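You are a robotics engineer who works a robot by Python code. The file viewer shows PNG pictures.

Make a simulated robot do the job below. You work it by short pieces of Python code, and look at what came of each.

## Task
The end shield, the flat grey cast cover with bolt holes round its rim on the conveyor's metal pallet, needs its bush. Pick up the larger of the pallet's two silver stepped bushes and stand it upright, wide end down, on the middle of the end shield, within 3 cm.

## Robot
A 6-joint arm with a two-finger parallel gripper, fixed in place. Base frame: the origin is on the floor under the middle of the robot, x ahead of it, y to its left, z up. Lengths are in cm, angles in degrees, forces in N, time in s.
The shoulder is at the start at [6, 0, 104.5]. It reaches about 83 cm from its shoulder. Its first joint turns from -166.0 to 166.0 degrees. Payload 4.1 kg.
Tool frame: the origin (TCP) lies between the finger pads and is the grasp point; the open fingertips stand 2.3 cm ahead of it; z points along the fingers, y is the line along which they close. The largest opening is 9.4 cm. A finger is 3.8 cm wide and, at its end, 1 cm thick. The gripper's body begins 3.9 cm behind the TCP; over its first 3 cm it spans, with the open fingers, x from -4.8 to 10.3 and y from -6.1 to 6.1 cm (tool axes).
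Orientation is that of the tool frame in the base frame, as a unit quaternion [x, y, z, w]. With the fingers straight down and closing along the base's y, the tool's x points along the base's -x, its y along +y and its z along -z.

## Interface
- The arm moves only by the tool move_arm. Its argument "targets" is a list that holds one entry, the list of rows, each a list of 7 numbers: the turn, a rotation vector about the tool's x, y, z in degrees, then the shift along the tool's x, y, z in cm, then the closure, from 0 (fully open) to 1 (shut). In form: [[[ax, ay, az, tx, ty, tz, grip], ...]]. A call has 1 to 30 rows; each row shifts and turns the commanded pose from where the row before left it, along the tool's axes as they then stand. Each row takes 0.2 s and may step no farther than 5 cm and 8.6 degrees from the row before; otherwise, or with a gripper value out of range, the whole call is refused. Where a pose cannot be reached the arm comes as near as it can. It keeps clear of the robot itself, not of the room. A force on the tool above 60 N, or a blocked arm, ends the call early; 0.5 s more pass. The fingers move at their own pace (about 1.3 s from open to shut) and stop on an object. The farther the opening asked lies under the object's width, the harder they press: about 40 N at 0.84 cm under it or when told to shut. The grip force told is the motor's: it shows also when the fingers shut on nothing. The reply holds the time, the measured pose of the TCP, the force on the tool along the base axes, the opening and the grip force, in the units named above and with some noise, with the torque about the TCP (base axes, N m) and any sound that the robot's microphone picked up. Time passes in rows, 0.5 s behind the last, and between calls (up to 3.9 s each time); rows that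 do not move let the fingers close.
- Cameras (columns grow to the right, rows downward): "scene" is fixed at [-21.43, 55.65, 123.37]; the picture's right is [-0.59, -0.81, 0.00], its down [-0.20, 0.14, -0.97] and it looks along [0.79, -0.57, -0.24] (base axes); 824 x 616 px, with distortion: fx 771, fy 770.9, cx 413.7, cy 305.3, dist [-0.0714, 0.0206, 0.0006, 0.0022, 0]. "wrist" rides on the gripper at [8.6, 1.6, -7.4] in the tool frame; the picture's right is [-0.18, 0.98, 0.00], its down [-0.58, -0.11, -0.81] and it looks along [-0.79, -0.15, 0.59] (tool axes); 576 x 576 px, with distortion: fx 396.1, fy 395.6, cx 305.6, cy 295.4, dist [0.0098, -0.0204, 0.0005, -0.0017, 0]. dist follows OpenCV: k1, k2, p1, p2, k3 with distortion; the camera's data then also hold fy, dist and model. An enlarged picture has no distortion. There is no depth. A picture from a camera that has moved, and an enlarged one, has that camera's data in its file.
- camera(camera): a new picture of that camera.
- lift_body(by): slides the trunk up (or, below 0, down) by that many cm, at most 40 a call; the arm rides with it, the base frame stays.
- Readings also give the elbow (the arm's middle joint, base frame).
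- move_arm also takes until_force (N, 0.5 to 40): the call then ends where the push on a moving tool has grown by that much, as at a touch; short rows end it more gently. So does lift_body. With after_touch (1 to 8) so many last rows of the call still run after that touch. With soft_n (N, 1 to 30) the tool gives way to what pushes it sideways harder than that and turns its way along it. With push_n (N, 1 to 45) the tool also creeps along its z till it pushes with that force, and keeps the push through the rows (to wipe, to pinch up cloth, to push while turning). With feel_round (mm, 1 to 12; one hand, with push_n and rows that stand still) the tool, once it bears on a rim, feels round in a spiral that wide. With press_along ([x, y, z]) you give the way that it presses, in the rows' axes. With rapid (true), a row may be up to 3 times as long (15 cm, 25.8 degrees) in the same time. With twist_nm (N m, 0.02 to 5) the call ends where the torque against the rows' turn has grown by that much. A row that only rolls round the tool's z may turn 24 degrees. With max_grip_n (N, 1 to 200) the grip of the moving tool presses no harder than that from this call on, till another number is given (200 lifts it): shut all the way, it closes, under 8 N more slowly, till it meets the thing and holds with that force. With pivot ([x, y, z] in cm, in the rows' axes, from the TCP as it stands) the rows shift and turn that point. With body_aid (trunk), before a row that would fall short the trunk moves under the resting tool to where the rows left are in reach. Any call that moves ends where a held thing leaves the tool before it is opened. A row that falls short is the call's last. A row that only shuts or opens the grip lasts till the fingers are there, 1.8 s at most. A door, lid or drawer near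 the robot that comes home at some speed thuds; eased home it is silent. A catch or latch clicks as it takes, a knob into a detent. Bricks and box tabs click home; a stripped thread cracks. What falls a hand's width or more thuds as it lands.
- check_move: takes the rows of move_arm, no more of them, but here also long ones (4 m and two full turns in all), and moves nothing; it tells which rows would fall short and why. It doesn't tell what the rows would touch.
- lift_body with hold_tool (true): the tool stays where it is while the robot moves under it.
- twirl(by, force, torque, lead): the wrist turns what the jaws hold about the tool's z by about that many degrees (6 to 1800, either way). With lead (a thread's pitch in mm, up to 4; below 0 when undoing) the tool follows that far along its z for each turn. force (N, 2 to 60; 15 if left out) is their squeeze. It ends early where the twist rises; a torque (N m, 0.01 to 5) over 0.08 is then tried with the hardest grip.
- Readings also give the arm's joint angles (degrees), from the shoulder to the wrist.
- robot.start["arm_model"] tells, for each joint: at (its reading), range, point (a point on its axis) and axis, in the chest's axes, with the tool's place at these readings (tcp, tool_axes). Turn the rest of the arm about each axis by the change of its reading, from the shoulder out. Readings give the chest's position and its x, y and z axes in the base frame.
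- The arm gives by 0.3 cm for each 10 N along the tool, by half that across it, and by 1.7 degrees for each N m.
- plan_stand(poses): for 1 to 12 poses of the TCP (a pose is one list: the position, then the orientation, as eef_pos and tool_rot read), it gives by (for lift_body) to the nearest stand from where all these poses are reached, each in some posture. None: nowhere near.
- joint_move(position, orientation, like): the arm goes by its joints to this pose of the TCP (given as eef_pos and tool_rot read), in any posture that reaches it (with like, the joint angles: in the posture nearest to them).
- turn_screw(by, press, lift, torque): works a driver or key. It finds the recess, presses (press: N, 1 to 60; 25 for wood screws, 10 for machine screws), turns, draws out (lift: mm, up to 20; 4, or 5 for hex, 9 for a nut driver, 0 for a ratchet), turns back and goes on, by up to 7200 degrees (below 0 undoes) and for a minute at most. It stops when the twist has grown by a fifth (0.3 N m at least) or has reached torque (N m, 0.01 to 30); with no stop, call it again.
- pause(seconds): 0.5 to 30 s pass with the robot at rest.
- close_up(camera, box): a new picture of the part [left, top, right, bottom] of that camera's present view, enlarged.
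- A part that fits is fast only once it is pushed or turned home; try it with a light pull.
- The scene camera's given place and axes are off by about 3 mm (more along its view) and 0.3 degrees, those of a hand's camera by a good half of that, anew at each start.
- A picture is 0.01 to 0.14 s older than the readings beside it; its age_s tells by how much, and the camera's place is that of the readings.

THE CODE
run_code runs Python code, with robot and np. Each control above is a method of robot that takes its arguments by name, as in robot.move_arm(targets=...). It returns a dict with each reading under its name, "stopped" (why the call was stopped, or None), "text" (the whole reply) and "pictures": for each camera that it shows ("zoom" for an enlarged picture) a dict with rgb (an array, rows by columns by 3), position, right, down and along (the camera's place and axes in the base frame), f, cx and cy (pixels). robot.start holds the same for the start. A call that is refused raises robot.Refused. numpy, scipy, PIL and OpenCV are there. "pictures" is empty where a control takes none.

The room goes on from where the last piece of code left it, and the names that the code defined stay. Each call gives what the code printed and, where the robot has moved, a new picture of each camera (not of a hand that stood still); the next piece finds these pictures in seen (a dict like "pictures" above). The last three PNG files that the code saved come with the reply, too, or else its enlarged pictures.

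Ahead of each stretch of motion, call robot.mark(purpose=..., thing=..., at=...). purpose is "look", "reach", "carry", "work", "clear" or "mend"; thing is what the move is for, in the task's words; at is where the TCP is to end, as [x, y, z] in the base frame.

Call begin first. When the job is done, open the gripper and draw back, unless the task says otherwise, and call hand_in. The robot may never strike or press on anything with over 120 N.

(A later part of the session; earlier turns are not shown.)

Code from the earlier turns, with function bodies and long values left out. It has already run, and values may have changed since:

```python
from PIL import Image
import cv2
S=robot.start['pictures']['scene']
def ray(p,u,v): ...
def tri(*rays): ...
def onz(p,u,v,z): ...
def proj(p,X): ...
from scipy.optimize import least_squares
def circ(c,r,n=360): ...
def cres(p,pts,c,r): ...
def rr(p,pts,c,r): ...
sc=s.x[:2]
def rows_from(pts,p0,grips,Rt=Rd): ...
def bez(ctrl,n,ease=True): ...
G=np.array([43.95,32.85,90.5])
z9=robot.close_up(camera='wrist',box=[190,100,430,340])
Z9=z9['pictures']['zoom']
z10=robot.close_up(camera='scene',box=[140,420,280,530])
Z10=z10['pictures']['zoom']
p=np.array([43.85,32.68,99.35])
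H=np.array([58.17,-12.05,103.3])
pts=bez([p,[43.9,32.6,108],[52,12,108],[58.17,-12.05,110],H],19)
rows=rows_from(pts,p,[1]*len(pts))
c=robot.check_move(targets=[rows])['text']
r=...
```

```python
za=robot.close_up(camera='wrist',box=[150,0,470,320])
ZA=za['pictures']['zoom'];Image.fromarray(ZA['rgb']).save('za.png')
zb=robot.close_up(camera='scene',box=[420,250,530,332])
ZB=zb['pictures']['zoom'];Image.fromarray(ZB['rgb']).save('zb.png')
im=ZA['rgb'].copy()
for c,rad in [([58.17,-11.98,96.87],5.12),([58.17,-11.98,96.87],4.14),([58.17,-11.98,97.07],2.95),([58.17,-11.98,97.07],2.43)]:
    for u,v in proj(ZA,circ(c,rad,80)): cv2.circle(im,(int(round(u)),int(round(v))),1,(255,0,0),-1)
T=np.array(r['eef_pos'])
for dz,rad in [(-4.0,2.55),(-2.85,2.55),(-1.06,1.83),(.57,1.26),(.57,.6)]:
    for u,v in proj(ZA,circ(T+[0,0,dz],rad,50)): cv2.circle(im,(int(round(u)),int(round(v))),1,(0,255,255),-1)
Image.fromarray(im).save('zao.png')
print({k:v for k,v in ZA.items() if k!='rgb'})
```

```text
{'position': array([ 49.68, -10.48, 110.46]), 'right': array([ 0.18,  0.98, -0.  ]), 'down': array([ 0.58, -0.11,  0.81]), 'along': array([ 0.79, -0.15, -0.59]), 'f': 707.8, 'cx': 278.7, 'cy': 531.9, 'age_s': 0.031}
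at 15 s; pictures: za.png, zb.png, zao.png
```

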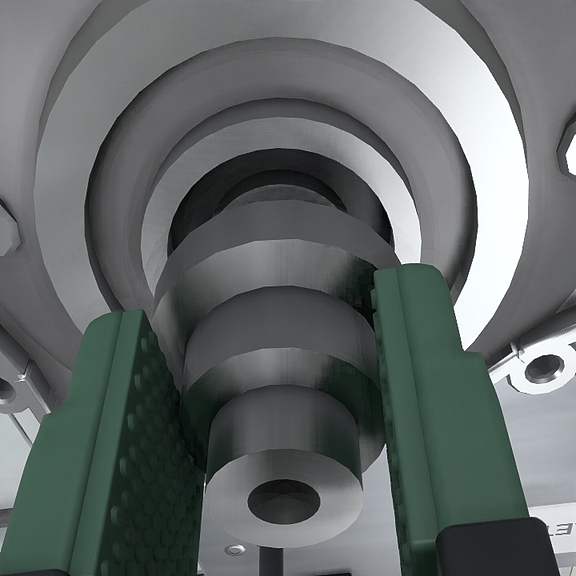

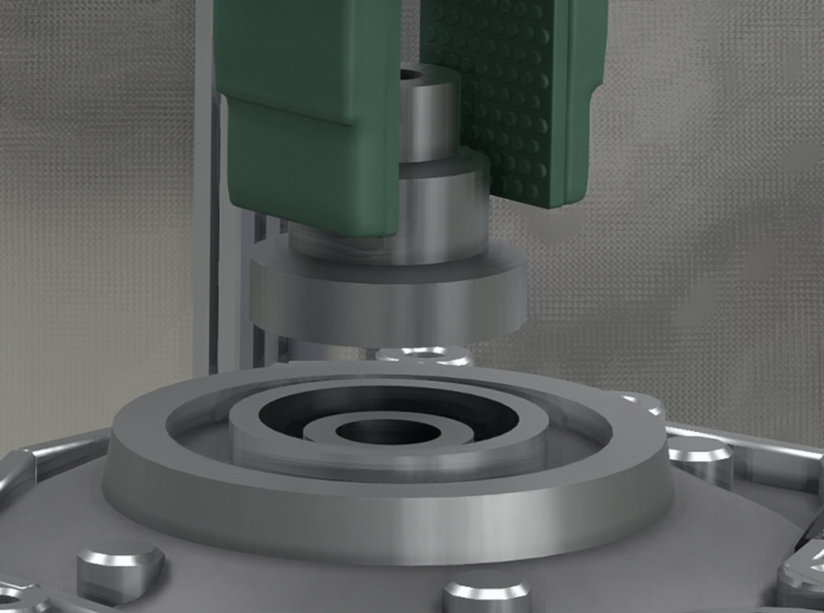

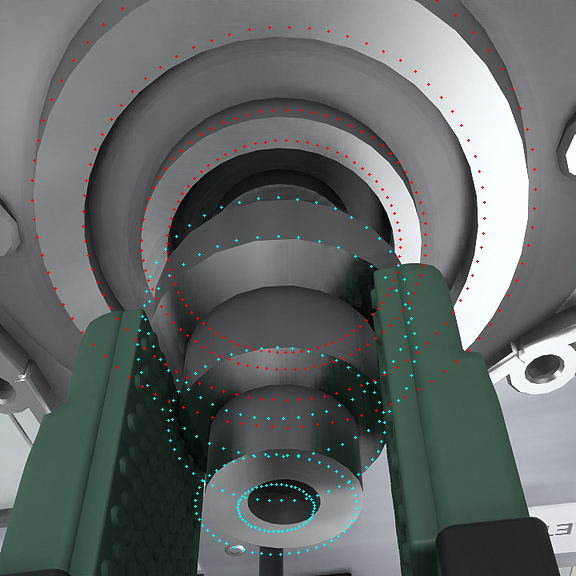

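```python
def fit(a,b,x0):
    s=least_squares(lambda x: np.r_[np.array(rr(ZB,a,x[:3],x[3]))*0.5,rr(ZA,b,x[:3],x[3])],x0);return s.x,np.abs(s.fun).max().round(2)
print('mid_o',fit([(229,416),(549,419),(390,455),(390,380)],[(141,235),(165,168),(215,128),(280,117),(350,134),(400,180),(422,245)],[58,-12,97,3]))
print('mid_i',fit([(259,414),(520,417),(390,386)],[(168,240),(190,187),(235,155),(285,148),(345,168),(380,203),(394,245)],[58,-12,97,2.4]))
print('out_i',fit([(165,427),(612,430),(390,483)],[(85,210),(110,125),(190,55),(280,37),(370,58),(440,118),(476,210)],[58,-12,97,4]))
print('bush base bot',fit([(250,320),(300,340),(390,347),(480,339),(527,318)],[(190,233),(230,207),(280,199),(330,205),(375,228)],[58,-12,99,2.5]))
print('bush base top',fit([(249,257),(300,278),(390,285),(480,277),(528,256)],[(162,297),(195,260),(240,243),(280,239),(325,243),(370,263)],[58,-12,100,2.5]))
print('bush mid top',fit([(400,179),(450,175),(490,162)],[(186,395),(225,358),(280,348),(330,356),(380,395)],[58,-12,102,1.8]))
print('bush top',fit([(402,86),(440,83),(461,73)],[(205,495),(230,461),(280,450),(335,463),(363,500),(330,540),(280,548),(230,535)],[58,-12,103.5,1.3]))
print(robot.camera(camera='wrist')['text'])
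```

```text
mid_o (array([ 58.28, -12.06,  97.04,   2.95]), np.float64(0.06))
mid_i (array([ 58.31, -12.07,  97.03,   2.41]), np.float64(0.05))
out_i (array([ 58.31, -12.08,  96.83,   4.12]), np.float64(0.07))
bush base bot (array([ 58.44, -11.98,  98.99,   2.63]), np.float64(0.05))
bush base top (array([ 58.45, -12.01, 100.14,   2.63]), np.float64(0.07))
bush mid top (array([ 58.22, -12.  , 101.97,   1.75]), np.float64(0.04))
bush top (array([ 58.19, -11.98, 103.58,   1.22]), np.float64(0.05))
taken
at 15 s; pictures: none, as the robot has not moved
```

```python
rows=[[0,0,0,0,-0.06,0.5,1],[0,0,0,0,0,0.5,1],[0,0,0,0,0,0.4,1],[0,0,0,0,0,0.25,1]]+[[0,0,0,0,0,0.12,1]]*8
robot.mark(purpose='carry',thing='larger silver stepped bush',at=[58.25,-12.17,101.05])
r=robot.move_arm(targets=[rows],until_force=3.5);print(r['text'])
zb=robot.close_up(camera='scene',box=[420,250,530,332])
ZB=zb['pictures']['zoom'];Image.fromarray(ZB['rgb']).save('zb.png')
```

```text
t: 17.6
eef_pos: [58.22, -12.14, 101.0]
tool_rot: [-0.002, 1.0, -0.001, 0.001]
ft_force: [0.7, 0.4, -2.5]
moment: [0.01, -0.01, -0.03]
finger_gap: 3.49
grasp_force: 39.8
joint angles: [13.1, 35.1, 0.0, 76.7, -0.1, 68.1, -13.2]
elbow: [26.32, -4.78, 127.98]
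joints allow a turn about the tool's z of: [180.0, -160.0]
trunk travel left (down, up): [-47.5, 11.5]
chest position: [0.06, -0.08, 104.48]
chest axes: [[1.0, 0.0, -0.0001], [0.0, 1.0, 0.0], [0.0001, 0.0, 1.0]]
stopped in row 11: the force on the tool changed by as much as was asked; the commanded pose now lies on the row's line, as far along as the tool got
at 18 s; pictures: scene, wrist, zb.png
```

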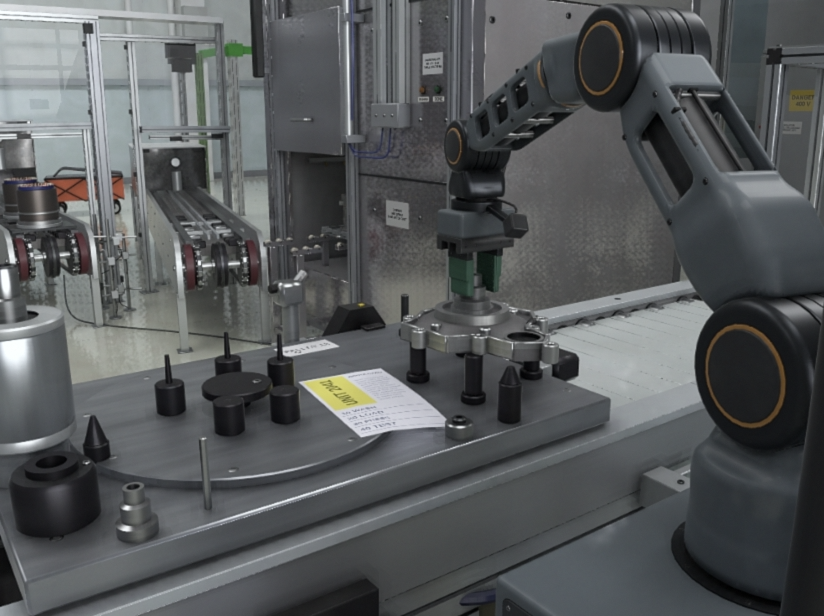

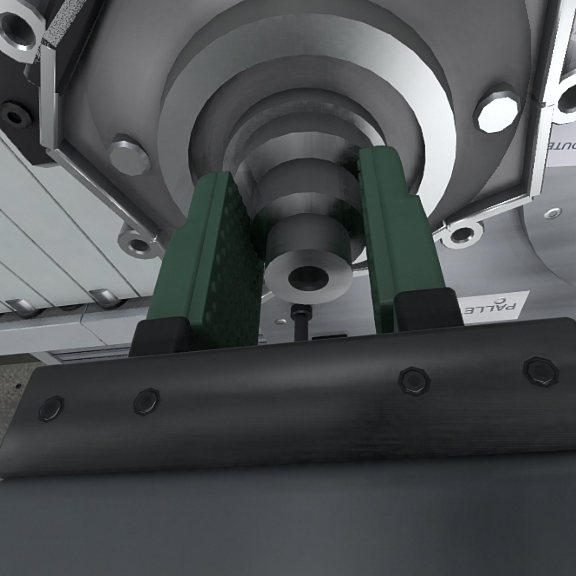

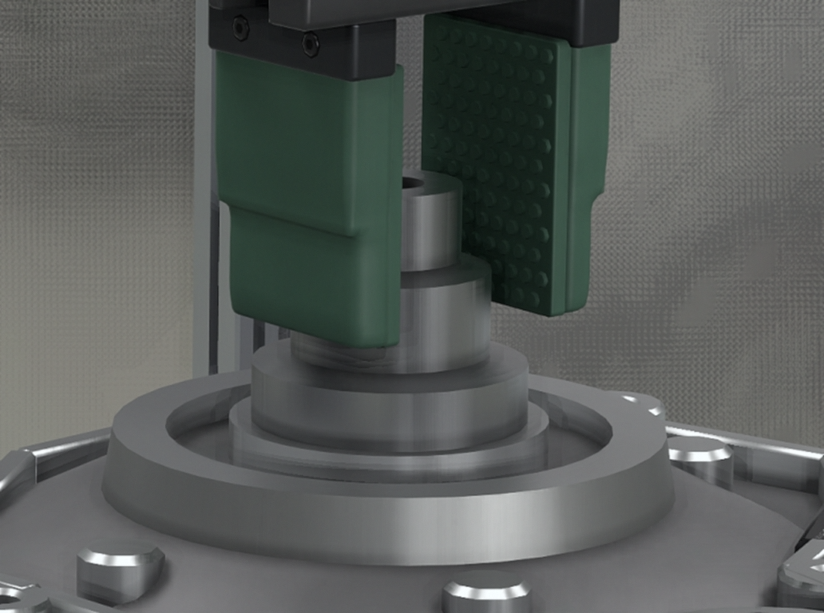

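```python
p=np.array([58.22,-12.14,101.0]);E=np.array([53.5,-12.14,114.0])
pts=bez([p,[58.22,-12.14,108],[58.22,-12.14,111],E],8)
rows=[[0,0,0,0,0,0,0.4]]+rows_from(pts,p,[0.3,0.2,0.1,0,0,0,0,0])
c=robot.check_move(targets=[rows])['text'];print(c)
if 'every row is in reach' in c:
    robot.mark(purpose='clear',thing='larger silver stepped bush',at=[float(x) for x in E])
    r=robot.move_arm(targets=[rows]);print(r['text'])
zb=robot.close_up(camera='scene',box=[420,250,530,332])
ZB=zb['pictures']['zoom'];Image.fromarray(ZB['rgb']).save('zb.png')
```

```text
every row is in reach
t: 20.3
eef_pos: [53.68, -12.06, 114.17]
tool_rot: [-0.002, 1.0, -0.001, 0.001]
ft_force: [0.1, -0.4, -0.1]
moment: [-0.02, 0.01, 0.0]
finger_gap: 9.37
grasp_force: 0.1
joint angles: [14.2, 22.3, 0.0, 74.1, -0.1, 83.5, -14.3]
elbow: [20.59, -3.71, 132.01]
joints allow a turn about the tool's z of: [180.0, -150.0]
trunk travel left (down, up): [-47.5, 11.5]
chest position: [0.05, -0.08, 104.48]
chest axes: [[1.0, 0.0, 0.0], [0.0, 1.0, 0.0], [0.0, 0.0, 1.0]]
at 20 s; pictures: scene, wrist, zb.png
```

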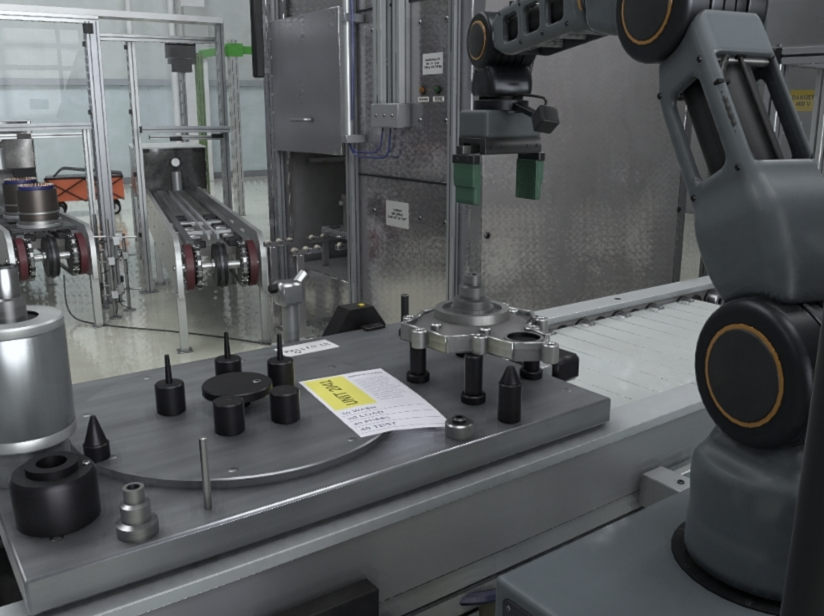

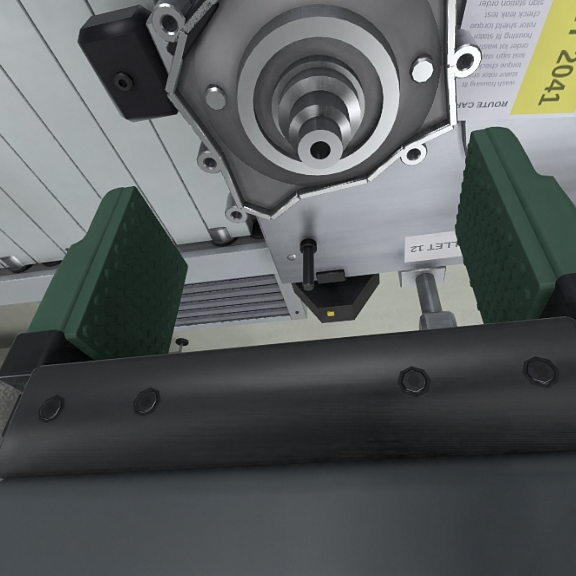

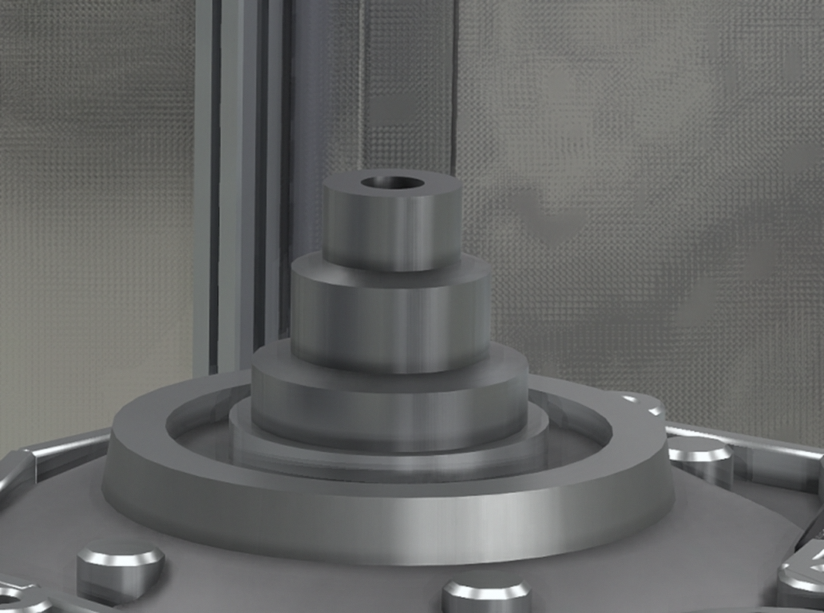

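```python
X,e=tri(ray(ZB,392,182),ray(seen['wrist'],319.5,150));print('bore top',X,e,'offset from shield middle',np.linalg.norm(X[:2]-[58.2,-12.0]).round(2))
print('small bush',proj(S,[*sc,90.87]))
```

```text
bore top [ 58.39 -12.06 101.48] [0.04, 0.04] offset from shield middle 0.2
small bush [[133.   486.95]]
at 20 s; pictures: none, as the robot has not moved
```

Request:
hand_in()

```text
Handed in.
```

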